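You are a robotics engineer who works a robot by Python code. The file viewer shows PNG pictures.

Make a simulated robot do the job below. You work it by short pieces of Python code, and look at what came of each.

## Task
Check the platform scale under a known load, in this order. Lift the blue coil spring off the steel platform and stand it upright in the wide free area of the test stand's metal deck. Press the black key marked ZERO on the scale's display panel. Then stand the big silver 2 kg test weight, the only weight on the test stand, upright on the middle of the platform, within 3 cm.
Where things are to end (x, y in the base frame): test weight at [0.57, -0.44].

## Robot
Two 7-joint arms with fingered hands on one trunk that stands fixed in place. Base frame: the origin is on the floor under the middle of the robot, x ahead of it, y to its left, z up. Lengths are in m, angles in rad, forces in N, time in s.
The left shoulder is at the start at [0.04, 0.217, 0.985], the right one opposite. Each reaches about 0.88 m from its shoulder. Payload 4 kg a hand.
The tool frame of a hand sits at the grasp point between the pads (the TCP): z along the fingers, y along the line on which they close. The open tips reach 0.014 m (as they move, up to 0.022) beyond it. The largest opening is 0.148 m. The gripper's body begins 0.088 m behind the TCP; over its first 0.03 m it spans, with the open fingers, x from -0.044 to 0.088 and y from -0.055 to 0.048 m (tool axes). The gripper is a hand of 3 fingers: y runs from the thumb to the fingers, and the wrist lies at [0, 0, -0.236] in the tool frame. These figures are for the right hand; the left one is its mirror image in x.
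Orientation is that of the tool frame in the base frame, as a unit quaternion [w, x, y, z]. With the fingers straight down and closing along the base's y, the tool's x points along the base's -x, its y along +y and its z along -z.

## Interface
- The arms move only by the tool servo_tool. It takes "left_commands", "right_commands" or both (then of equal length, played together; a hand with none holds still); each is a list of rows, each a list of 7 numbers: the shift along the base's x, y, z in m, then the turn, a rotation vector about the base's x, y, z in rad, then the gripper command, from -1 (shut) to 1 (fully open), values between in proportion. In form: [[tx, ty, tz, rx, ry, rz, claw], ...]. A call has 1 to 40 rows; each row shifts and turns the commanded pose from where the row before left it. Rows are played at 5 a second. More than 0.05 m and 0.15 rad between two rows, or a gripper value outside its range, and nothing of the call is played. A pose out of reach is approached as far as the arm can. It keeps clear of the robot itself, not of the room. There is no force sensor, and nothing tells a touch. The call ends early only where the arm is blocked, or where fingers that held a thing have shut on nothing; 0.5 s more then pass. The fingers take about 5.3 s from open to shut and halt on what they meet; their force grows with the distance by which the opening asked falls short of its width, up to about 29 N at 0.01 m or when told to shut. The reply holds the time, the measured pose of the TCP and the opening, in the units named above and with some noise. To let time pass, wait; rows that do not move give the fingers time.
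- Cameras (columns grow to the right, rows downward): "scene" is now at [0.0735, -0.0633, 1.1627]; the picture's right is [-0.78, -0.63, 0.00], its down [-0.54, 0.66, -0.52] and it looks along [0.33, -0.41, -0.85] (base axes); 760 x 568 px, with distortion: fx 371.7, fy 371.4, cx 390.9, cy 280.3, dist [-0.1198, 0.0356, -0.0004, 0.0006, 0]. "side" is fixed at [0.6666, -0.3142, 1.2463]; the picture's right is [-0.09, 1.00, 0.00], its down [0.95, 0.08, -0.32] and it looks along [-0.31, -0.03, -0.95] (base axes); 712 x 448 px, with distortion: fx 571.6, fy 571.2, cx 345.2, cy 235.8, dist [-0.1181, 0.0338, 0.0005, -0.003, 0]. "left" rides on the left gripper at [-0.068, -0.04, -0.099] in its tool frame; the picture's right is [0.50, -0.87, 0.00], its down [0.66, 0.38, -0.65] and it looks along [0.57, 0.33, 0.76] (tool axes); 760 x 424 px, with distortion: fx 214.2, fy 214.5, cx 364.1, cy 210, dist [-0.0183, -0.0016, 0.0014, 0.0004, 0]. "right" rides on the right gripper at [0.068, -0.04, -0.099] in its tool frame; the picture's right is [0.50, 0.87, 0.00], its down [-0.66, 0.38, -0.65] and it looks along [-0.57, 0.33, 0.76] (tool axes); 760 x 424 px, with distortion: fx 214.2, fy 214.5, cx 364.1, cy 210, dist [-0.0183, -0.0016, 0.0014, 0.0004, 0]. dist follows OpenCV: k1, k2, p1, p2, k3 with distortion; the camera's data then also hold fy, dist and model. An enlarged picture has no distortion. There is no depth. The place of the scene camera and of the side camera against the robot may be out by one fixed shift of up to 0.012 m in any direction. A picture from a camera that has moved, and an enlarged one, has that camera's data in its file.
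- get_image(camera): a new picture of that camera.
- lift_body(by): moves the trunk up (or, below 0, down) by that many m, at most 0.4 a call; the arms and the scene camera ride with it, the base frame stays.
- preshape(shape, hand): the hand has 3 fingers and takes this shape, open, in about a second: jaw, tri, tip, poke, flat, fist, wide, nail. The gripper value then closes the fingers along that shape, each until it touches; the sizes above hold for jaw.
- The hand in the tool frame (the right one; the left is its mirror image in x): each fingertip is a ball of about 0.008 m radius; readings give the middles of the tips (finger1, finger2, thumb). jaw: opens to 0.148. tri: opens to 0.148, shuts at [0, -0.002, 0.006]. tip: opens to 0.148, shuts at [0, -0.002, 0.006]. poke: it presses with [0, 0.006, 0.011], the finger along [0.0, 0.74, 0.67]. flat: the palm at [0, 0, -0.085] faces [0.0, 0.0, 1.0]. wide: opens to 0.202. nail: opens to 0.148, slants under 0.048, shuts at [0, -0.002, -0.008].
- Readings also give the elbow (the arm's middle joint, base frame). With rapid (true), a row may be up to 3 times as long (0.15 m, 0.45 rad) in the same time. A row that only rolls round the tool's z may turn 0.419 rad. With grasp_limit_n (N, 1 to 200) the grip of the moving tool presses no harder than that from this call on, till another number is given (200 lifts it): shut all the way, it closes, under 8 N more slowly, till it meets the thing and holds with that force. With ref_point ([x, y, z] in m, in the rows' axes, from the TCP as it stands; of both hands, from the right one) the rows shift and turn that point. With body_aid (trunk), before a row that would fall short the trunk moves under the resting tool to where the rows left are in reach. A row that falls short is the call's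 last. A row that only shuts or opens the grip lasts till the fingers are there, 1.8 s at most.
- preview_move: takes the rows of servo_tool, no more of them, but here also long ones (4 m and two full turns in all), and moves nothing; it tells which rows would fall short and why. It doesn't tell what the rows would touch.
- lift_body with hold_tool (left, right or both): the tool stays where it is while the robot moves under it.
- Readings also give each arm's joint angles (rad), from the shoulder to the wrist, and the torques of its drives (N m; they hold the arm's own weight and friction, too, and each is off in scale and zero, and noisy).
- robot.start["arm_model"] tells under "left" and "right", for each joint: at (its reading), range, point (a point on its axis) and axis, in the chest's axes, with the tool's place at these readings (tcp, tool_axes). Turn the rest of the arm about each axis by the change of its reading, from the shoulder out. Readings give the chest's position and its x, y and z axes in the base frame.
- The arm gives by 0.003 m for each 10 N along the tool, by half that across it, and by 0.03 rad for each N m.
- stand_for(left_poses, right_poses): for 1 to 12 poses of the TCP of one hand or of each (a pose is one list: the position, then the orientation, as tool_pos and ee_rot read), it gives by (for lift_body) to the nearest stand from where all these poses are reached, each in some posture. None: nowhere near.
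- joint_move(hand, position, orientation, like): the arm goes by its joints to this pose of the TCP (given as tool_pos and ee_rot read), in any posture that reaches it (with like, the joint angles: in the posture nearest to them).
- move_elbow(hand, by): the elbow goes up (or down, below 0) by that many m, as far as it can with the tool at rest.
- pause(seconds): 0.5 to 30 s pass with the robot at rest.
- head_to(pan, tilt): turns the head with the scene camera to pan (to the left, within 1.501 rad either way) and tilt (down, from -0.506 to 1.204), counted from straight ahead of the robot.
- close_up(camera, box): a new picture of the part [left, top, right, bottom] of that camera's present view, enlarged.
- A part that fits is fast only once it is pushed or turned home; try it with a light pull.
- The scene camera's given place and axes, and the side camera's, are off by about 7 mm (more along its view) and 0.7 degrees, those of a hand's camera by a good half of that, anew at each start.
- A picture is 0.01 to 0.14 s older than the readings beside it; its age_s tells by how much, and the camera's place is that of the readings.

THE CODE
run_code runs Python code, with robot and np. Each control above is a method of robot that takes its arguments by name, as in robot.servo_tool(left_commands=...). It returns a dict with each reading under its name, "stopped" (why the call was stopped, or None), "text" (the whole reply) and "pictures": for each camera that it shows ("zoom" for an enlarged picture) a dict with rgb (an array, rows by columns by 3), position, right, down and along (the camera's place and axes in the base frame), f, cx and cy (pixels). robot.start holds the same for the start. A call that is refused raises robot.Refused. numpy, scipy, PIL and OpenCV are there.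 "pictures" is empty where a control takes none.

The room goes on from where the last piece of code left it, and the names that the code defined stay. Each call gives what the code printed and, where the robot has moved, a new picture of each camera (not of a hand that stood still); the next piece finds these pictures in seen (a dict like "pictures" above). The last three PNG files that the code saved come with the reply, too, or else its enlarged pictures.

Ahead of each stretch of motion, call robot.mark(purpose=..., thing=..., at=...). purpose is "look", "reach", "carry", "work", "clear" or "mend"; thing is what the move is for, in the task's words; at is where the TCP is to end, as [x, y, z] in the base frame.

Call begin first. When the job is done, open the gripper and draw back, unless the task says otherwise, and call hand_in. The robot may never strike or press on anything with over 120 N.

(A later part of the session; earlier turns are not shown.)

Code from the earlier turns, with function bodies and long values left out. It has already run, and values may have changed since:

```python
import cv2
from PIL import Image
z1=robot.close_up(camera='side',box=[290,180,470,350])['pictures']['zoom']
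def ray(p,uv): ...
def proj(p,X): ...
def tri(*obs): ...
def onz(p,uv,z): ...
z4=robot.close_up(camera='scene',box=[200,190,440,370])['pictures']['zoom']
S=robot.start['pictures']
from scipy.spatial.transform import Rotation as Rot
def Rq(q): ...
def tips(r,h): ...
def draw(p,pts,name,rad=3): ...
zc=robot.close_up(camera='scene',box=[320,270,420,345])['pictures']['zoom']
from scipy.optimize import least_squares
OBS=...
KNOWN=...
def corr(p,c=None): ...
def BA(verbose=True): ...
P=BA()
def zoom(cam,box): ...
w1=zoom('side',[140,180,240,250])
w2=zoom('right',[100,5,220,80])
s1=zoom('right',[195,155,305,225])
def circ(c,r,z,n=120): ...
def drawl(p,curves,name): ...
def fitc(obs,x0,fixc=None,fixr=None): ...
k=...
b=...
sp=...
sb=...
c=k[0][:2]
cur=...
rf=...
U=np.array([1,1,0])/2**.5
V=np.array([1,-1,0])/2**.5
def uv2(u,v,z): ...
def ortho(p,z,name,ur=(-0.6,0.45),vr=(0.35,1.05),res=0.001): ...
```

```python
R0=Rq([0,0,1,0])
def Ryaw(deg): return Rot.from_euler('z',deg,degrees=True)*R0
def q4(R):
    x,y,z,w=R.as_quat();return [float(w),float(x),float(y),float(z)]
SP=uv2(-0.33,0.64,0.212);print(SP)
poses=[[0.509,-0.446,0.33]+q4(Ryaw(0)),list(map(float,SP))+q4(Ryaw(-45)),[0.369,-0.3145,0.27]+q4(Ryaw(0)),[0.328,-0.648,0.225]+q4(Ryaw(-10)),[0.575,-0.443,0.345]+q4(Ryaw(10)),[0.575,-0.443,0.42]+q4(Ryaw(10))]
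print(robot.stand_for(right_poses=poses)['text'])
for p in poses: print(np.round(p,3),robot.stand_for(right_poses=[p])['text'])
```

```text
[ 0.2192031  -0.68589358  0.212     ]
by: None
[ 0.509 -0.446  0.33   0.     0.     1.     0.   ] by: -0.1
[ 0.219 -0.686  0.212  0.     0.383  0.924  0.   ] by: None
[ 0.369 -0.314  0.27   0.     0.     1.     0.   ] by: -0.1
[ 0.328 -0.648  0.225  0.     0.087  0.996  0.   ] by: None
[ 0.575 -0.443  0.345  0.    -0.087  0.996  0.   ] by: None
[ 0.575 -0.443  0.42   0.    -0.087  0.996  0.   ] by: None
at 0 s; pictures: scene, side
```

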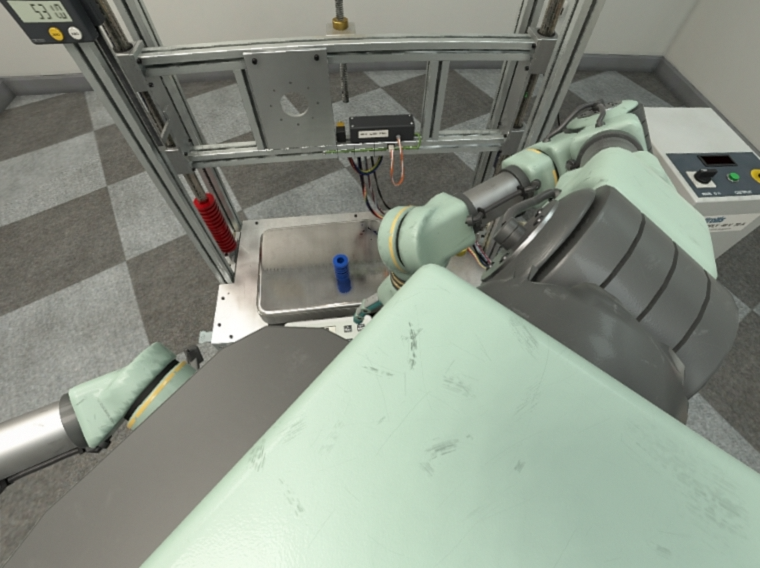

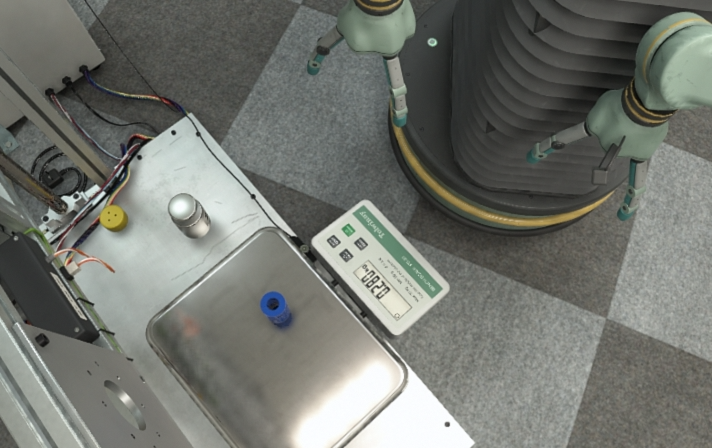

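```python
AM=robot.start['arm_model']['right']
at=np.array(AM['at']);PT=np.array(AM['point']);AX=np.array(AM['axis']);AX/=np.linalg.norm(AX,axis=1)[:,None];RG=np.array(AM['range'])
def fk(q,chest):
    R=np.eye(3);t=np.zeros(3);pts=[];axs=[]
    for i in range(7):
        pts.append(R@PT[i]+t);axs.append(R@AX[i])
        Ri=Rot.from_rotvec(AX[i]*(q[i]-at[i])).as_matrix()
        t=R@(PT[i]-Ri@PT[i])+t;R=R@Ri
    C=np.array(robot.start['chest axes']).T
    return chest+C@(R@np.array(AM['tcp'])+t),C@R@np.array(AM['tool_axes']).T,chest+np.array(pts)@C.T,np.array(axs)@C.T
ch0=np.array(robot.start['chest position'])
print(fk(at,ch0)[:3])
for q4_ in (0.035,0.2,0.4,0.6,0.8,1.0):
    q=at.copy();q[3]=q4_;pts=fk(q,ch0)[2];print(q4_,np.linalg.norm(pts[5]-pts[1]))
def ik(p,R,q0,chest,w=0.003):
    def f(q):
        a,M,_,_=fk(q,chest);return np.r_[a-p,0.3*(Rot.from_matrix(M)*R.inv()).as_rotvec(),w*(q-q0)]
    s=least_squares(f,np.clip(q0,RG[:,0]+1e-3,RG[:,1]-1e-3),bounds=(RG[:,0],RG[:,1]));return s.x,np.linalg.norm(s.fun[:6])
from scipy.spatial.transform import Slerp
def simp(poses,q,chest):
    p0,M,_,_=fk(q,chest);Ra=Rot.from_matrix(M)
    for ps in poses:
        p1=np.array(ps[:3]);Rb=Rq(ps[3:]);sl=Slerp([0,1],Rot.concatenate([Ra,Rb]))
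        for s in np.linspace(0,1,8)[1:]:
            q,e=ik(p0+(p1-p0)*s,sl(s),q,chest)
        pts=fk(q,chest)[2]
        print(p1.round(3),'q',q.round(2),'err %.4f'%e,'elbow',pts[3].round(3),'d %.3f'%np.linalg.norm(pts[5]-pts[1]));p0=p1;Ra=Rb
simp(poses,at,ch0-[0,0,0.154])
```

```text
(array([ 0.21087767, -0.31715309,  0.5675127 ]), array([[-1.0000171 , -0.00150868,  0.00250056],
       [-0.00149048,  1.0000045 , -0.00109888],
       [-0.00250221, -0.00109597, -1.00002212]]), array([[ 0.03953266, -0.14639464,  0.98423931],
       [ 0.03954701, -0.21659481,  0.98421997],
       [ 0.04787817, -0.32184383,  0.95501492],
       [ 0.08935683, -0.56038793,  0.86767986],
       [ 0.14113615, -0.49011907,  0.83323831],
       [ 0.21030822, -0.31695404,  0.80321775],
       [ 0.21043774, -0.31696048,  0.74821665]]))
0.035 0.6438718949704569
0.2 0.645767450037845
0.4 0.6422840703364903
0.6 0.6325026575208801
0.8 0.6165265944958476
1.0 0.5945255475596899
[ 0.509 -0.446  0.33 ] q [ 0.74  0.78 -0.88  1.07  1.54 -1.61 -0.95] err 0.0000 elbow [ 0.24  -0.458  0.641] d 0.586
[ 0.219 -0.686  0.212] q [ 0.11  1.02 -0.6   0.62  1.86 -1.01 -1.28] err 0.0001 elbow [ 0.087 -0.519  0.628] d 0.631
[ 0.369 -0.314  0.27 ] q [ 0.37  0.83 -0.91  1.71  1.29 -1.59 -0.39] err 0.0000 elbow [ 0.152 -0.47   0.59 ] d 0.473
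[ 0.328 -0.648  0.225] q [ 0.41  0.89 -0.63  0.53  1.64 -1.17 -1.7 ] err 0.0001 elbow [ 0.159 -0.49   0.618] d 0.637
[ 0.575 -0.443  0.345] q [ 0.95  0.57 -0.83  0.6   1.46 -1.6  -1.36] err 0.0000 elbow [ 0.312 -0.393  0.66 ] d 0.633
[ 0.575 -0.443  0.42 ] q [ 0.98  0.69 -0.83  0.89  1.61 -1.86 -1.11] err 0.0000 elbow [ 0.297 -0.431  0.681] d 0.607
at 0 s; pictures: none, as the robot has not moved
```

```python
robot.mark(purpose='reach',thing='blue coil spring',at=[0.509,-0.446,0.33])
last=robot.lift_body(by=-0.153);print(last['text'])
def cur(): return np.array(last['right_tool_pos']),Rq(last['right_ee_rot'])
def prev(poses):
    p,R=cur();rows=[]
    for ps in poses:
        p1=np.array(ps[:3]);R1=Rq(ps[3:]);rows.append([*map(float,p1-p),*map(float,(R1*R.inv()).as_rotvec()),0.2]);p,R=p1,R1
    return robot.preview_move(right_commands=rows)['text']
print(prev(poses))
```

```text
time: 1.9
left_tool_pos: [0.3125, -0.0064, 0.4379]
left_ee_rot: [-0.001, -0.001, 1.0, 0.0]
left_finger_gap: 0.1479
left_shape: jaw
left_fingertips: [[-0.0712, 0.0403, 0.0056], [0.0708, 0.0414, 0.006], [-0.0004, -0.0828, 0.0057]]
left_joint angles: [1.216, 0.192, -1.888, 2.007, -2.56, 1.667, -0.155]
left_joint torques: [15.82, -1.29, 6.58, 1.78, 0.15, -0.11, 0.05]
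left_elbow: [0.3807, 0.2571, 0.7363]
left hand out of reach, approached as far as the arm can: row 1 (row 1: the arm would meet the robot's body; short by 0.044 m and 0.0 rad)
right_tool_pos: [0.2124, -0.3184, 0.4565]
right_ee_rot: [0.0, -0.002, 1.0, 0.0]
right_finger_gap: 0.1478
right_shape: jaw
right_fingertips: [[0.0704, 0.0409, 0.0057], [-0.0708, 0.0409, 0.0063], [0.0, -0.0825, 0.0057]]
right_joint angles: [0.279, 1.292, -1.012, 2.519, 1.335, -1.695, 0.134]
right_joint torques: [5.5, 12.35, 4.3, 3.43, -0.04, -0.08, 0.12]
right_elbow: [0.0941, -0.5592, 0.758]
trunk travel left (down, up): [-0.045, 0.461]
chest position: [0.0025, -0.0011, 0.8743]
chest axes: [[1.0, 0.0, -0.0032], [0.0, 1.0, 0.0017], [0.0032, -0.0017, 1.0]]
head pan, tilt: [-0.887, 1.018]
right hand would fall short: row 2, 4, 5 (row 2: the arm is stretched; short by 0.027 m and 0.052 rad; another posture of the arm reaches the last pose; with body_aid the robot looks for a place from which the rows are in reach)
right fingertips at the last pose, as now bent (base frame): [[0.498, -0.414, 0.414], [0.638, -0.39, 0.414], [0.589, -0.523, 0.414]]
at 2 s; pictures: scene, right, left, side
```

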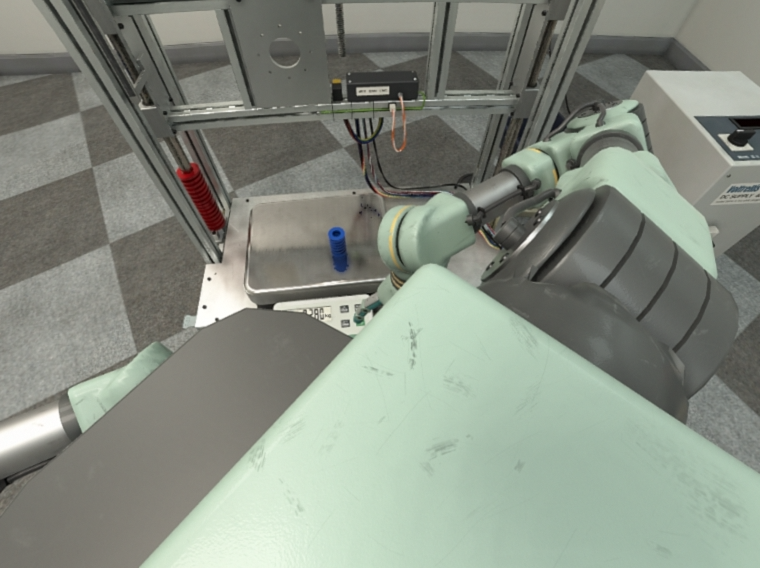

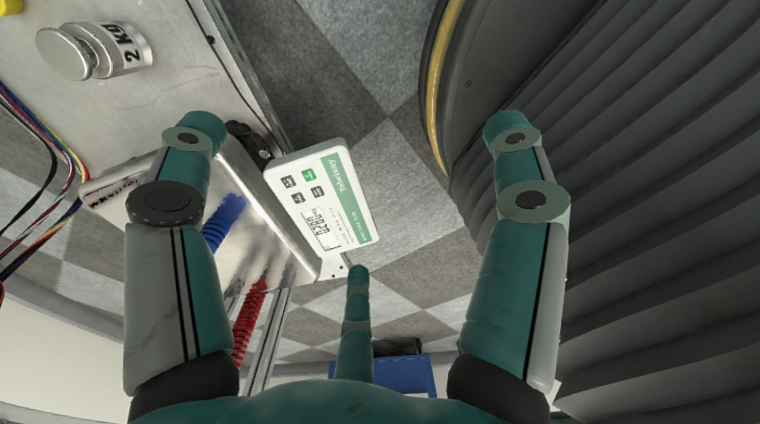

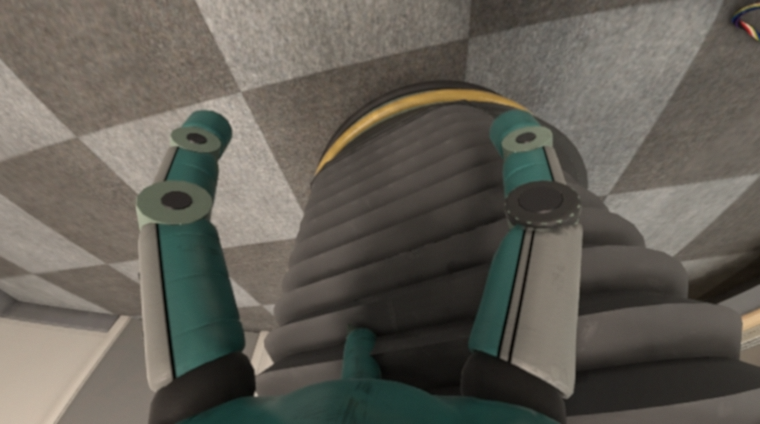

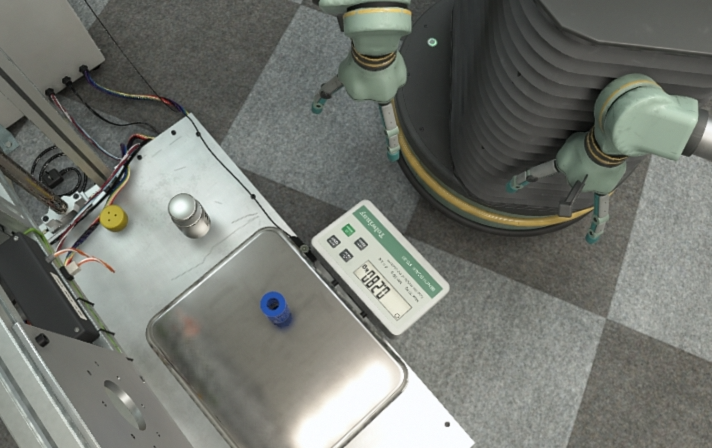

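```python
r1=zoom('right',[230,110,400,290]);r2=zoom('right',[10,0,230,120])
last=robot.lift_body(by=-0.044,hold_tool='left');print(last['text'])
print(prev(poses))
```

```text
time: 3.2
left_tool_pos: [0.3136, -0.0073, 0.4375]
left_ee_rot: [-0.001, -0.001, 1.0, 0.0]
left_finger_gap: 0.1479
left_shape: jaw
left_fingertips: [[-0.0712, 0.0403, 0.0056], [0.0708, 0.0414, 0.006], [-0.0004, -0.0828, 0.0057]]
left_joint angles: [1.29, 0.194, -1.838, 2.08, -2.503, 1.728, -0.148]
left_joint torques: [15.86, -0.95, 6.45, 1.21, 0.1, -0.08, 0.02]
left_elbow: [0.3888, 0.2578, 0.7231]
right_tool_pos: [0.2141, -0.3183, 0.414]
right_ee_rot: [0.0, -0.002, 1.0, 0.0]
right_finger_gap: 0.1478
right_shape: jaw
right_fingertips: [[0.0704, 0.0409, 0.0057], [-0.0708, 0.0409, 0.0063], [0.0, -0.0825, 0.0057]]
right_joint angles: [0.279, 1.29, -1.012, 2.515, 1.335, -1.695, 0.133]
right_joint torques: [5.22, 12.2, 4.07, 3.23, -0.18, 0.05, 0.09]
right_elbow: [0.093, -0.5626, 0.718]
trunk travel left (down, up): [-0.001, 0.505]
chest position: [0.0022, -0.0016, 0.8315]
chest axes: [[1.0, 0.0, -0.0032], [0.0, 1.0, 0.0017], [0.0032, -0.0017, 1.0]]
head pan, tilt: [-0.887, 1.018]
every row is in reach
right fingertips at the last pose, as now bent (base frame): [[0.496, -0.414, 0.415], [0.636, -0.39, 0.415], [0.587, -0.523, 0.415]]
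at 3 s; pictures: scene, right, side, 028_zoom.png, 029_zoom.png
```

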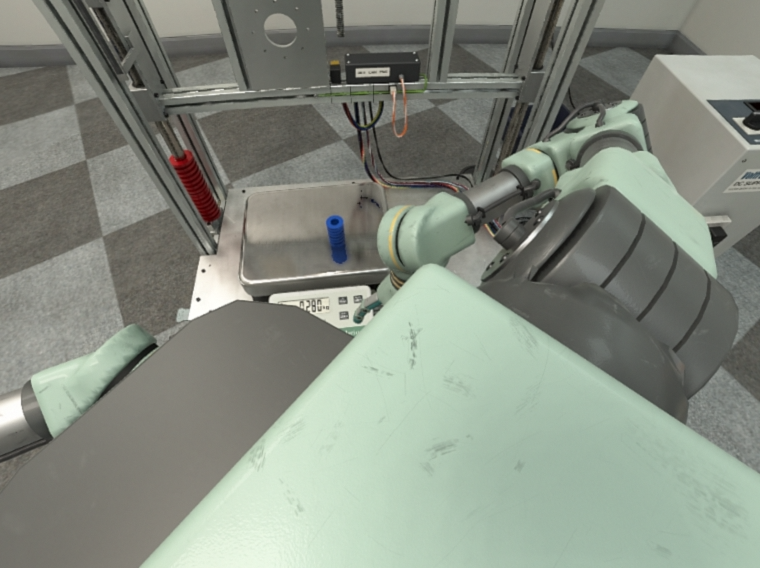

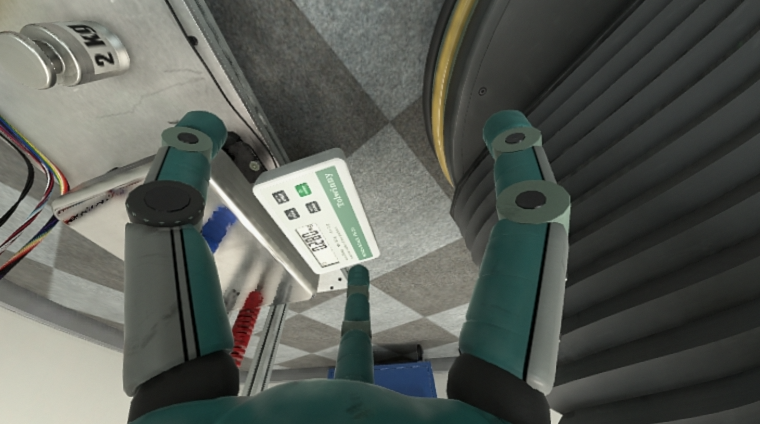

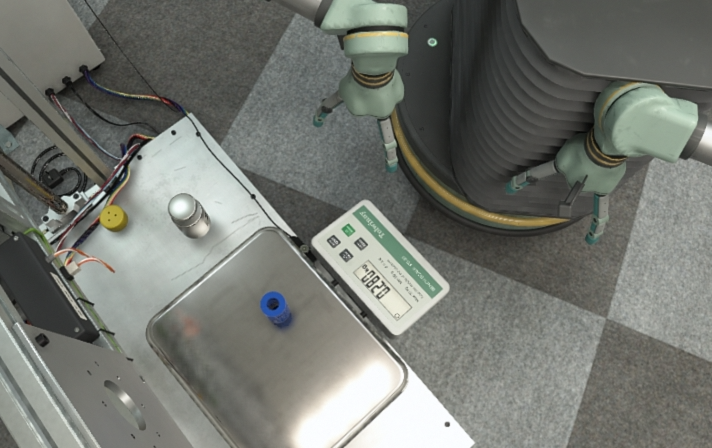

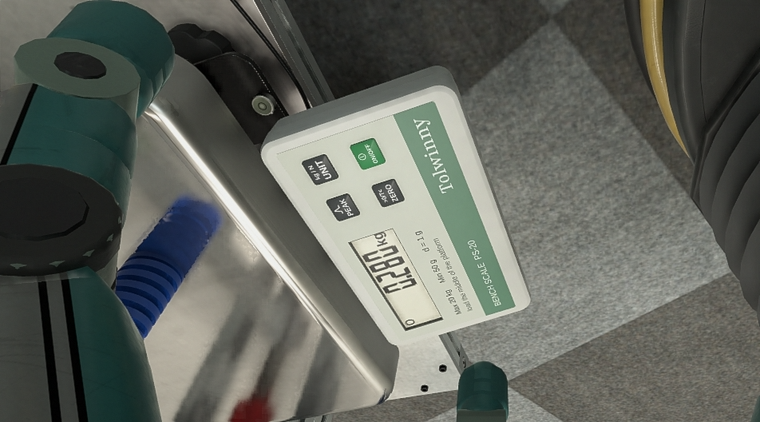

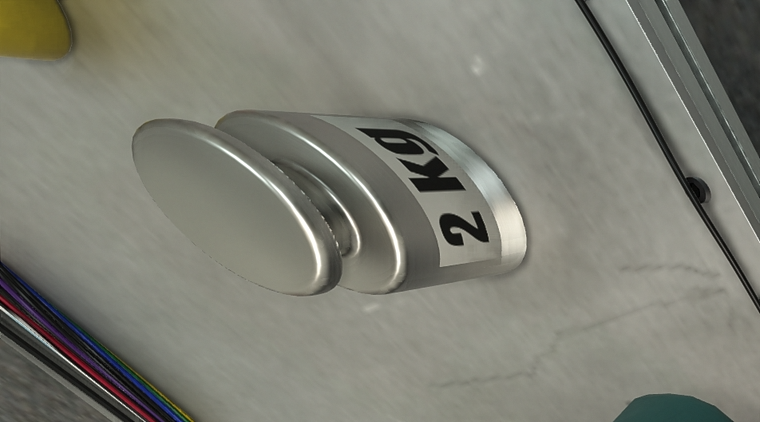

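```python
r3=zoom('right',[235,145,365,240]);r4=zoom('right',[0,0,220,120]);c1=zoom('scene',[270,200,410,335])
for z in (r1,r3,c1):
    print({n:proj(corr(z),P[n]).round(1).tolist() for n in ('zero','peak','unit','onoff','level','db1','db2','spring0')})
print(proj(corr(r2),P['db4']),proj(corr(r4),P['db4']))
```

```text
{'zero': [390.3, 192.6], 'peak': [345.7, 205.5], 'unit': [323.1, 166.8], 'onoff': [369.0, 152.4], 'level': [264.2, 103.5], 'db1': [444.6, 367.5], 'db2': [427.1, 388.0], 'spring0': [103.9, 341.4]}
{'zero': [444.9, 277.2], 'peak': [352.4, 303.2], 'unit': [303.4, 226.8], 'onoff': [399.1, 197.5], 'level': [182.6, 90.7], 'db1': [562.0, 593.5], 'db2': [527.2, 631.5], 'spring0': [-160.0, 597.6]}
{'zero': [399.4, 482.8], 'peak': [395.7, 422.5], 'unit': [458.8, 417.5], 'onoff': [464.5, 476.3], 'level': [520.7, 388.7], 'db1': [-172.1, 474.4], 'db2': [-230.1, 421.5], 'spring0': [361.2, 95.6]}
[698.98549592 185.15331832] [678.14783996 191.08850672]
at 3 s; pictures: 033_zoom.png, 034_zoom.png, 035_zoom.png
```

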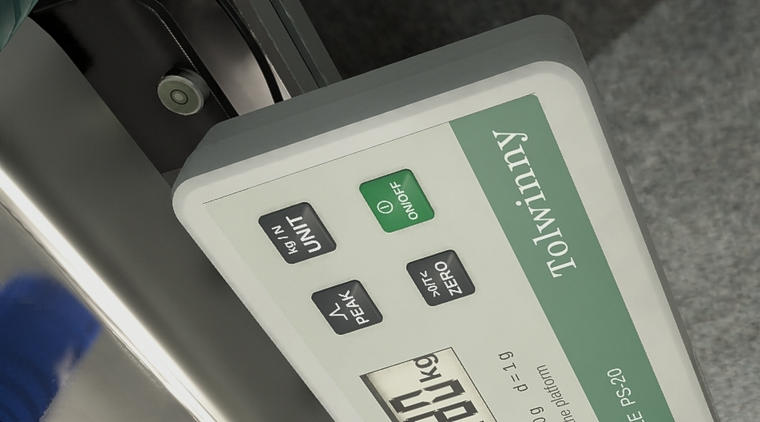

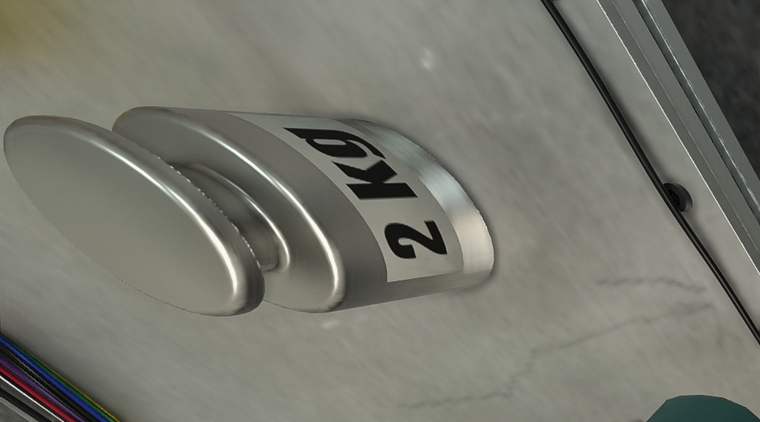

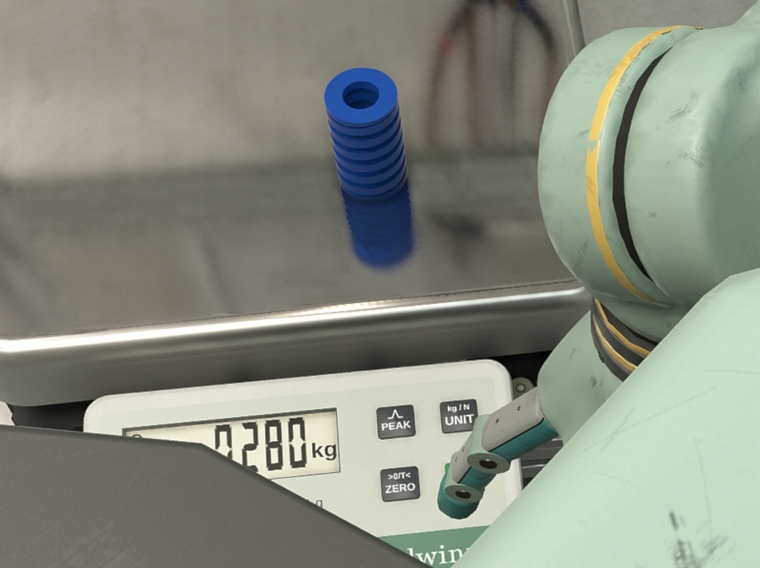

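```python
OBS['zero']+=[(r1,(388,194)),(r3,(441,278)),(c1,(400,483))]
OBS['peak']+=[(r1,(343,208)),(r3,(347,308)),(c1,(396,421))]
OBS['unit']+=[(r1,(320,170)),(r3,(298,233)),(c1,(459,416))]
OBS['onoff']+=[(r1,(367,154)),(r3,(397,200))]
OBS['level']+=[(r1,(262,105)),(r3,(179,96))]
OBS['db1']+=[(r1,(443,368))];OBS['db2']+=[(r1,(425,388))];OBS['spring0']+=[(c1,(360.5,95))]
P=BA()
def claw(g): return float(np.clip(-1+2*g/0.148,-1,1))
CL=[1.0]
def path(pts,rad=0.04):
    pts=[np.array(p,float) for p in pts];out=[pts[0]]
    for i in range(1,len(pts)-1):
        a,b,c=pts[i-1:i+2];la,lc=np.linalg.norm(a-b),np.linalg.norm(c-b)
        r=rad[i-1] if hasattr(rad,'__len__') else rad
        A=b+(a-b)/la*min(r,la*(0.5 if i>1 else 0.9));C=b+(c-b)/lc*min(r,lc*(0.5 if i<len(pts)-2 else 0.9))
        for t in np.linspace(0,1,15): out.append((1-t)**2*A+2*t*(1-t)*b+t*t*C)
    out.append(pts[-1]);out=np.array(out)
    s=np.r_[0,np.cumsum(np.linalg.norm(np.diff(out,axis=0),axis=1))];return out,s
def plan(way,R1=None,g=None,step=0.035,rad=0.04,rs=(0,1),gs=(0,1),ramp=3,nmin=2):
    p,R=cur();R1=R if R1 is None else R1;c0=CL[0];c1=c0 if g is None else claw(g)
    out,s=path([p]+list(way),rad);L=s[-1];rv=(R1*R.inv()).as_rotvec()
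    n=nmin
    while True:
        w=np.array([min(1,(i+1)/(ramp+1),(n-i)/(ramp+1)) for i in range(n)]);f=np.r_[0,np.cumsum(w)/w.sum()]
        X=np.array([np.interp(f*L,s,out[:,k]) for k in range(3)]).T
        fr=np.clip((f-rs[0])/(rs[1]-rs[0]),0,1);fg=np.clip((f-gs[0])/(gs[1]-gs[0]),0,1)
        if np.diff(f).max()*L<=step and np.diff(fr).max()*np.linalg.norm(rv)<=0.13: break
        n+=1
    return [[*map(float,X[i+1]-X[i]),*map(float,rv*(fr[i+1]-fr[i])),float(c0+(c1-c0)*fg[i+1])] for i in range(n)]
def show(r):
    print('\n'.join(l for l in r['text'].split('\n') if not l.startswith(('left_','chest axes','head'))))
def play(rows,**kw):
    global last
    last=robot.servo_tool(right_commands=rows,**kw);CL[0]=rows[-1][6];show(last);return last
def go(*a,limit=None,**k):
    rows=plan(*a,**k);t=robot.preview_move(right_commands=rows)['text']
    if 'every row is in reach' not in t: raise RuntimeError(t)
    print(len(rows),'rows');return play(rows,**({} if limit is None else {'grasp_limit_n':limit}))
sx,sy,sz=P['spring0']
robot.mark(purpose='reach',thing='blue coil spring',at=[float(sx),float(sy),0.332])
go([[sx-0.03,sy+0.013,0.405],[sx,sy,0.385]],Ryaw(0),g=0.08,rad=0.03)
```

```text
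side [-0.0032  0.0028  0.0028 -0.0125 -0.0003  0.0009]
scene [ 0.0124 -0.0054  0.0152  0.0093  0.0236 -0.0093]
right [ 0.0045  0.0004  0.0006 -0.0036 -0.0054 -0.0055]
spring0 [ 0.5091 -0.4457  0.3548] [2.6 2.3 3.1] [0.2, 0.5, 1.1, 0.2]
peak [ 0.3945 -0.3394  0.2668] [2.3 1.9 3.2] [0.2, 1.0, 0.1, 0.7, 0.1, 0.1]
unit [ 0.3708 -0.364   0.2658] [2.3 1.9 3.3] [0.1, 1.2, 0.2, 0.9, 0.1, 0.1]
zero [ 0.3692 -0.3149  0.2621] [2.2 1.8 3.3] [0.2, 0.4, 0.8, 0.4, 0.1]
onoff [ 0.3456 -0.3401  0.261 ] [2.3 1.9 3.4] [0.7, 0.9, 0.7, 0.4]
level [ 0.3751 -0.4198  0.2179] [2.6 2.2 3.6] [0.1, 0.6, 0.5, 0.4]
wtop0 [ 0.3285 -0.6475  0.2703] [3.  3.1 4.2] [0.1, 0.0]
bs1 [ 0.5081 -0.7206  0.6216] [3.4 3.6 3.7] [0.4, 0.5]
bs2 [ 0.53   -0.7433  0.6222] [3.5 3.8 3.8] [0.0, 0.0]
bs3 [ 0.6064 -0.6217  0.6216] [3.3 3.3 3.7] [0.8, 1.0]
pbolt [ 0.6333 -0.5623  0.7966] [3.5 3.3 3.8] [0.3, 0.4]
gscrew [ 0.6491 -0.5611  0.5572] [3.1 3.  3.2] [0.1, 0.6, 0.5]
oloop [ 0.5024 -0.661   0.4697] [3.2 3.1 3.3] [1.3, 3.8, 0.7]
h1 [ 0.6543 -0.5483  0.6614] [3.6 3.2 3.1] [0.2, 0.4]
h2 [ 0.6786 -0.5232  0.6469] [3.7 3.2 3.2] [0.4, 0.5]
h3 [ 0.7042 -0.4984  0.661 ] [3.7 3.2 3.2] [0.0, 0.0]
db1 [ 0.6694 -0.1318  0.1742] [3.6 2.8 3.9] [0.3, 0.8, 1.5, 0.8]
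db2 [ 0.7261 -0.1317  0.1738] [4.5 3.1 4.6] [3.1, 0.7, 1.0]
db3 [ 0.7891 -0.1949  0.1743] [5.7 3.4 6. ] [0.6, 0.3]
db4 [ 0.262  -0.5394  0.1731] [2.8 2.8 5.2] [0.5, 0.2]
[0.8, 0.9, 1.3, 0.7, 1.3]
13 rows
time: 7.1
right_tool_pos: [0.5072, -0.4471, 0.3861]
right_ee_rot: [0.0, -0.002, 1.0, 0.0]
right_finger_gap: 0.0798
right_shape: jaw
right_fingertips: [[0.0407, 0.0241, 0.0071], [-0.0407, 0.025, 0.0065], [0.0001, -0.0478, 0.0063]]
right_joint angles: [0.784, 0.874, -0.874, 1.257, 1.651, -1.759, -0.794]
right_joint torques: [14.16, 10.27, 6.42, 2.13, -0.05, -0.08, 0.14]
right_elbow: [0.2316, -0.4814, 0.6641]
right joints allow a turn about the tool's z of: [3.84, -2.094]
trunk travel left (down, up): [-0.001, 0.505]
chest position: [0.0042, -0.0018, 0.8314]
at 7 s; pictures: scene, right, side
```

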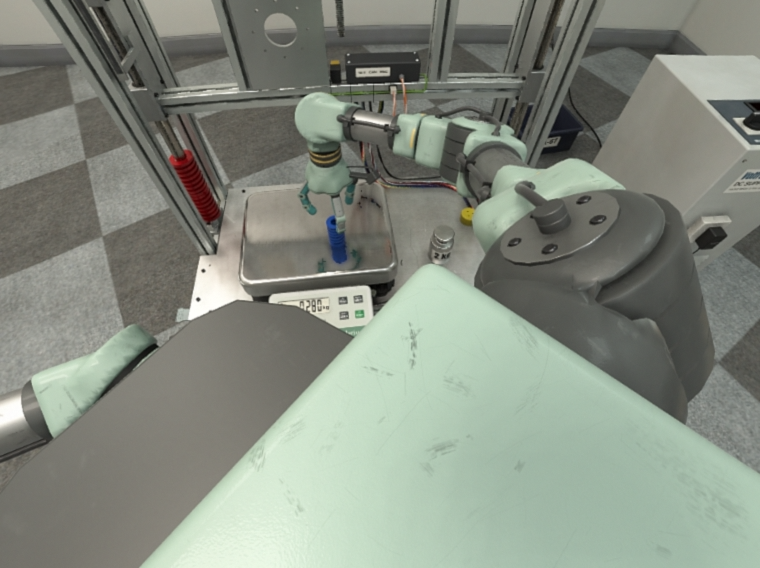

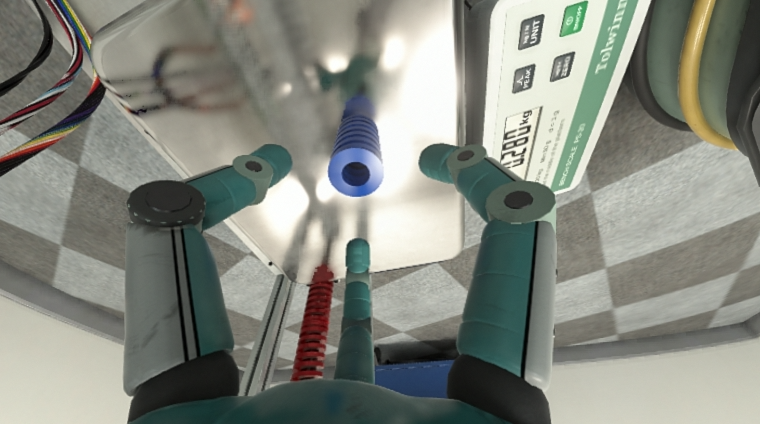

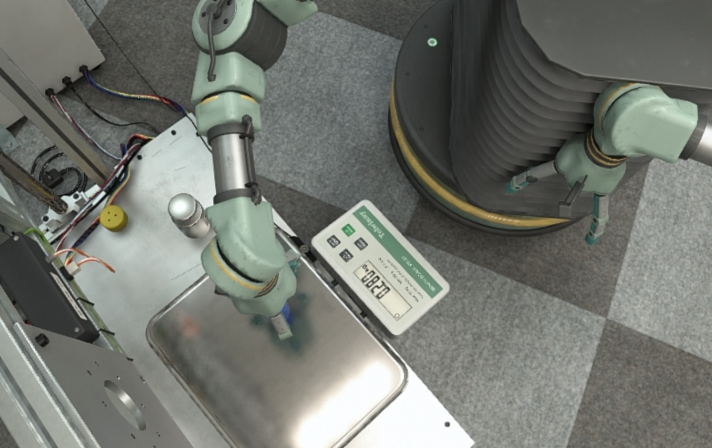

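```python
r5=zoom('right',[240,90,480,270]);r6=zoom('right',[470,0,650,110]);c2=zoom('scene',[280,150,480,300])
T2=tips(last,'right')
for z in (r5,r6,c2):
    print({n:proj(corr(z),P[n]).round(1).tolist() for n in ('zero','peak','unit','onoff','spring0','wtop0')},[proj(corr(z),t).round(1).tolist() for t in T2])
```

```text
{'zero': [874.0, -61.1], 'peak': [776.1, -28.7], 'unit': [796.3, -144.1], 'onoff': [905.9, -183.9], 'spring0': [373.1, 200.3], 'wtop0': [-579.7, -2718.9]} [[544.2, 160.8], [377.4, 361.7], [186.1, 159.2]]
{'zero': [383.2, 264.9], 'peak': [243.2, 311.3], 'unit': [272.1, 146.1], 'onoff': [428.9, 89.2], 'spring0': [-333.5, 638.9], 'wtop0': [-1696.8, -3538.1]} [[-88.6, 582.4], [-327.3, 869.9], [-601.0, 580.1]]
{'zero': [248.1, 624.0], 'peak': [244.4, 568.6], 'unit': [300.7, 564.0], 'onoff': [306.1, 618.4], 'spring0': [213.2, 276.8], 'wtop0': [622.4, 317.0]} [[235.7, 308.1], [134.1, 240.4], [266.9, 204.0]]
at 7 s; pictures: 039_zoom.png, 040_zoom.png, 041_zoom.png
```

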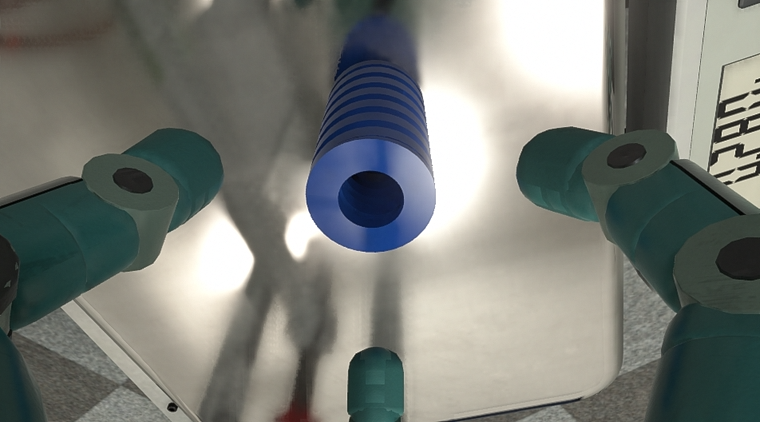

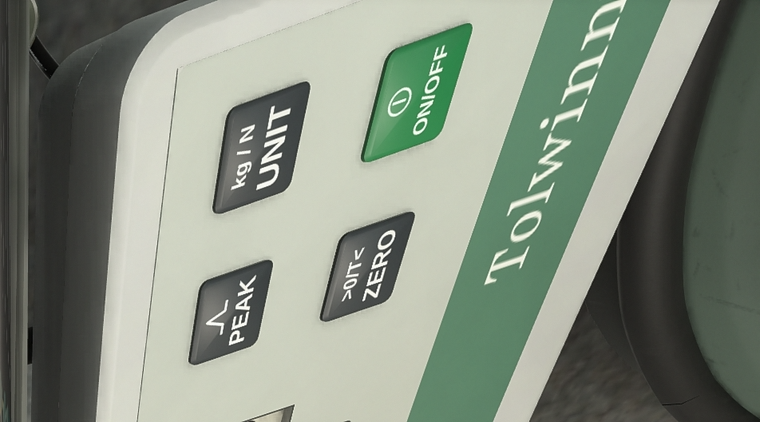

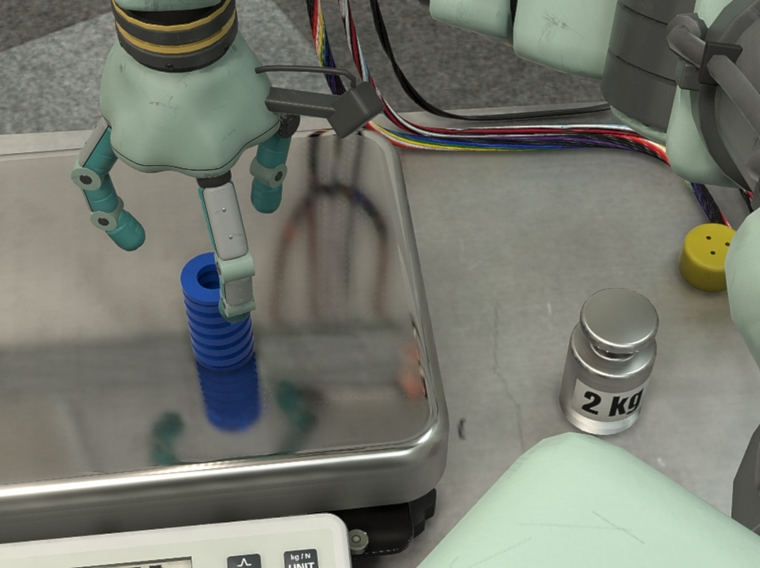

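```python
OBS['zero']+=[(r6,(367,267))];OBS['peak']+=[(r6,(230,312))];OBS['unit']+=[(r6,(261,148))];OBS['onoff']+=[(r6,(416,93))]
OBS['spring0']+=[(r5,(371,200.5))];OBS['wtop0']+=[(c2,(620,317))]
KNOWN+=[(r5,(551,165),T2[0],0.002),(r5,(376,372),T2[1],0.002),(r5,(186,165),T2[2],0.002),(c2,(131,237),T2[1],0.002),(c2,(266,200),T2[2],0.002)]
P=BA()
def refit():
    global k,b,sp,sb
    k=fitc([(w1,[(216,175),(240,118),(305,87),(360,97),(232,225)]),(w2,[(157,160),(200,112),(190,242),(250,305),(320,338)]),(r2,[(132,145),(170,215),(240,275)]),(c2,[(620,288),(581,318),(658,318)])],[.328,-.649,.266,.026]);print('knob',k)
    b=fitc([(w1,[(385,375),(440,361),(480,322),(491,280),(340,363)]),(w2,[(582,265),(565,200),(520,143),(470,115),(570,305)]),(r4,[(494,255),(470,195),(410,140)]),(c2,[(600,435),(570,421),(630,426)])],[.328,-.649,.16,.03]);print('base',b)
    sp=fitc([(r5,[(306,196),(436,196),(371,139),(371,252)]),(s1,[(193,315),(225,286),(290,305),(326,350),(290,378),(230,362)]),(z1,[(41,326),(74,293),(107,326),(74,359)]),(z4,[(429,223),(453,205),(477,223),(453,242)])],[.509,-.446,.351,.02]);print('spring',sp)
    sb=fitc([(s1,[(335,163),(375,180),(405,215)]),(zc,[(178,81),(140,69),(220,62)]),(c1,[(374,199)]),(r5,[(377,59)])],[.509,-.446,.27,.02],sp[0][:2],sp[0][3]);print('spring base',sb)
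refit()
c=k[0][:2];zb_=b[0][2]
cur_=[circ(c,k[0][3],k[0][2]),circ(b[0][:2],b[0][3],zb_),circ(c,b[0][3],zb_+0.074),circ(c,k[0][3],k[0][2]-0.006),circ(c,0.017,zb_+0.078)]
drawl(r4,cur_,'a.png');drawl(c2,cur_,'b.png')
```

```text
side [-0.0027 -0.0007  0.0029 -0.0176 -0.0013  0.0019]
scene [ 0.0112 -0.004   0.015   0.009   0.0255 -0.0055]
right [ 0.0047 -0.0018  0.0017 -0.0043 -0.006  -0.0024]
spring0 [ 0.5092 -0.4466  0.3515] [1.3 1.  1.8] [0.2, 0.8, 1.0, 0.1, 0.3]
peak [ 0.3953 -0.34    0.2622] [1.2 1.  1.6] [0.1, 1.4, 0.4, 0.8, 0.4, 0.2, 0.5]
unit [ 0.3711 -0.3645  0.2616] [1.2 1.  1.6] [0.3, 1.5, 0.4, 1.0, 0.3, 0.2, 0.1]
zero [ 0.3702 -0.3152  0.2573] [1.2 1.  1.6] [0.7, 0.8, 0.9, 0.0, 0.2, 0.4]
onoff [ 0.346  -0.3404  0.2569] [1.2 1.  1.6] [0.5, 0.8, 0.7, 0.3, 0.1]
level [ 0.3756 -0.4207  0.2131] [1.5 1.1 2.1] [0.2, 1.0, 0.5, 0.4]
wtop0 [ 0.3284 -0.6496  0.2649] [1.5 1.8 2.7] [0.2, 0.4, 0.9]
bs1 [ 0.5069 -0.7227  0.6189] [2.1 2.4 2.7] [0.4, 0.5]
bs2 [ 0.5288 -0.7457  0.6196] [2.2 2.5 2.7] [0.0, 0.1]
bs3 [ 0.6056 -0.6235  0.6194] [2.2 2.1 2.6] [0.8, 1.0]
pbolt [ 0.6319 -0.5635  0.7955] [2.8 2.3 2.3] [0.2, 0.3]
gscrew [ 0.649  -0.5631  0.5543] [2.  1.5 1.9] [0.1, 0.8, 0.4]
oloop [ 0.5018 -0.6631  0.4661] [1.8 1.7 2.1] [1.3, 4.0, 0.8]
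h1 [ 0.6548 -0.5508  0.6586] [2.5 1.8 1.8] [0.2, 0.4]
h2 [ 0.6793 -0.5256  0.6441] [2.7 1.7 1.8] [0.4, 0.5]
h3 [ 0.7051 -0.5009  0.6583] [2.7 1.7 1.8] [0.0, 0.0]
db1 [ 0.6713 -0.132   0.1704] [2.3 1.5 2.9] [0.3, 0.5, 1.0, 0.7]
db2 [ 0.7278 -0.1324  0.1704] [3.4 1.8 3.7] [3.5, 0.9, 0.9]
db3 [ 0.7908 -0.1959  0.1708] [4.6 1.8 5.1] [0.2, 0.1]
db4 [ 0.2616 -0.5409  0.1659] [1.6 1.7 3.7] [0.6, 0.3]
[0.6, 1.5, 1.4, 0.8, 1.0, 1.6, 1.1, 0.9, 1.2, 1.2]
knob (array([ 0.3289, -0.6482,  0.2652,  0.0266]), np.float64(0.001))
base (array([ 0.3291, -0.6484,  0.1667,  0.0309]), np.float64(0.0013))
spring (array([ 0.5092, -0.4467,  0.3519,  0.0199]), np.float64(0.001))
spring base (array([ 0.509 , -0.446 ,  0.2829,  0.02  ]), np.float64(0.0008))
at 7 s; pictures: a.png, b.png
```

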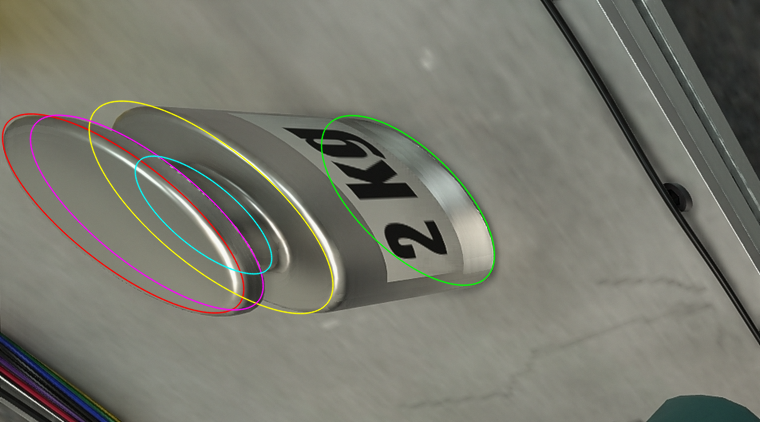

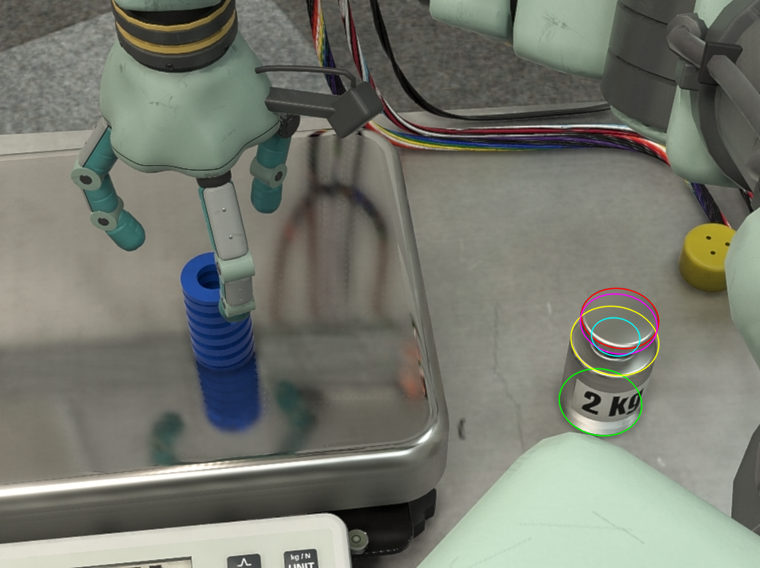

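```python
robot.mark(purpose='reach',thing='blue coil spring',at=[0.5092,-0.4467,0.336])
rows=plan([[0.5092,-0.4467,0.336]],Ryaw(0),g=0.062,step=0.018,ramp=2)
rows+=[[0,0,0,0,0,0,-1.0]]
play(rows,grasp_limit_n=15)
g1=zoom('scene',[290,170,390,280]);g2=zoom('right',[240,110,480,290])
```

```text
time: 9.9
right_tool_pos: [0.5082, -0.4453, 0.3356]
right_ee_rot: [-0.002, 0.004, 1.0, 0.001]
right_finger_gap: 0.0344
right_shape: jaw
right_fingertips: [[0.0211, 0.012, 0.0049], [-0.0208, 0.012, 0.0058], [0.0003, -0.0252, 0.0068]]
right_joint angles: [0.74, 0.798, -0.869, 1.11, 1.553, -1.635, -0.909]
right_joint torques: [14.24, 8.58, 6.02, 2.35, -0.05, 0.03, 0.1]
right_elbow: [0.2384, -0.4627, 0.6455]
right joints allow a turn about the tool's z of: [3.84, -2.094]
trunk travel left (down, up): [-0.001, 0.505]
chest position: [0.0044, -0.0019, 0.8313]
at 10 s; pictures: scene, right, side, 043_zoom.png, 044_zoom.png
```

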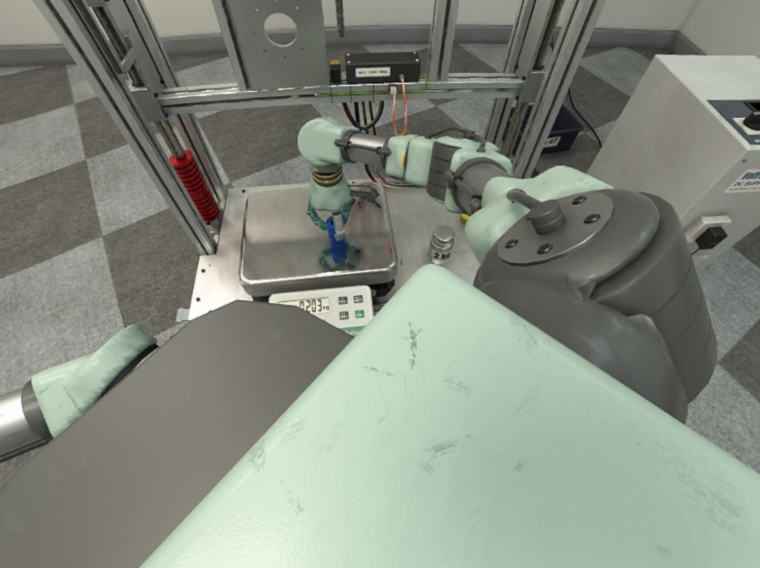

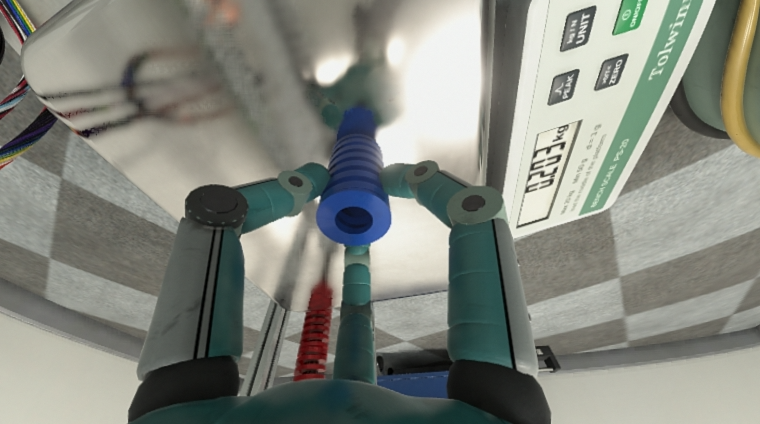

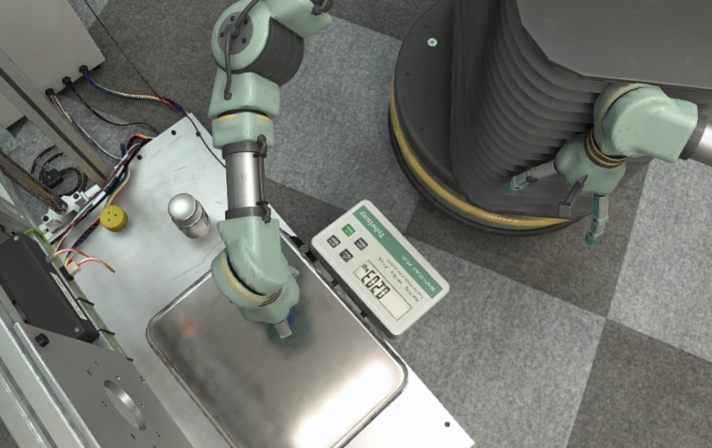

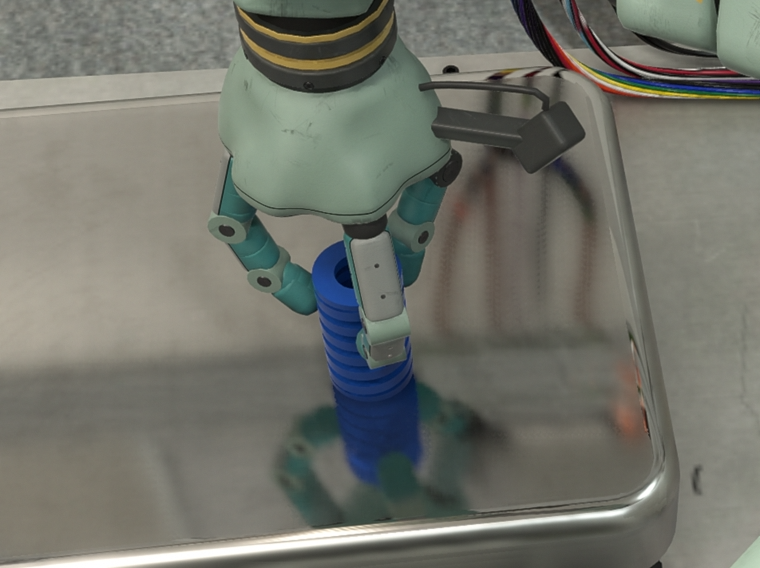

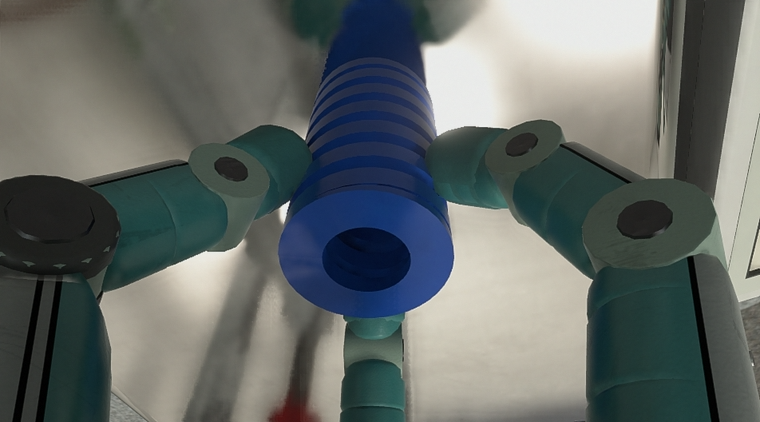

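```python
gp_spring=dict(last)
SPx,SPy=0.222,-0.685
robot.mark(purpose='carry',thing='blue coil spring',at=[SPx,SPy,0.217])
p,_=cur()
go([[p[0],p[1],0.395],[SPx,SPy,0.375],[SPx,SPy,0.236]],Ryaw(-50),step=0.032,rad=[0.04,0.07],rs=(0.08,0.75),ramp=4)
g3=zoom('right',[240,110,480,290]);g4=zoom('side',[100,110,260,250])
```

```text
21 rows
time: 14.6
right_tool_pos: [0.2233, -0.6847, 0.2359]
right_ee_rot: [-0.001, 0.419, 0.908, -0.001]
right_finger_gap: 0.0334
right_shape: jaw
right_fingertips: [[0.0211, 0.012, 0.0049], [-0.0208, 0.012, 0.0058], [0.0003, -0.0252, 0.0068]]
right_joint angles: [0.119, 1.164, -0.862, 0.82, 1.995, -0.892, -1.091]
right_joint torques: [5.58, 20.39, 4.31, -2.13, -0.23, 0.04, 0.11]
right_elbow: [0.0806, -0.5429, 0.6712]
right joints allow a turn about the tool's z of: [4.189, -1.92]
trunk travel left (down, up): [-0.001, 0.505]
chest position: [0.0024, -0.0026, 0.8322]
at 15 s; pictures: scene, right, side, 048_zoom.png, 049_zoom.png
```

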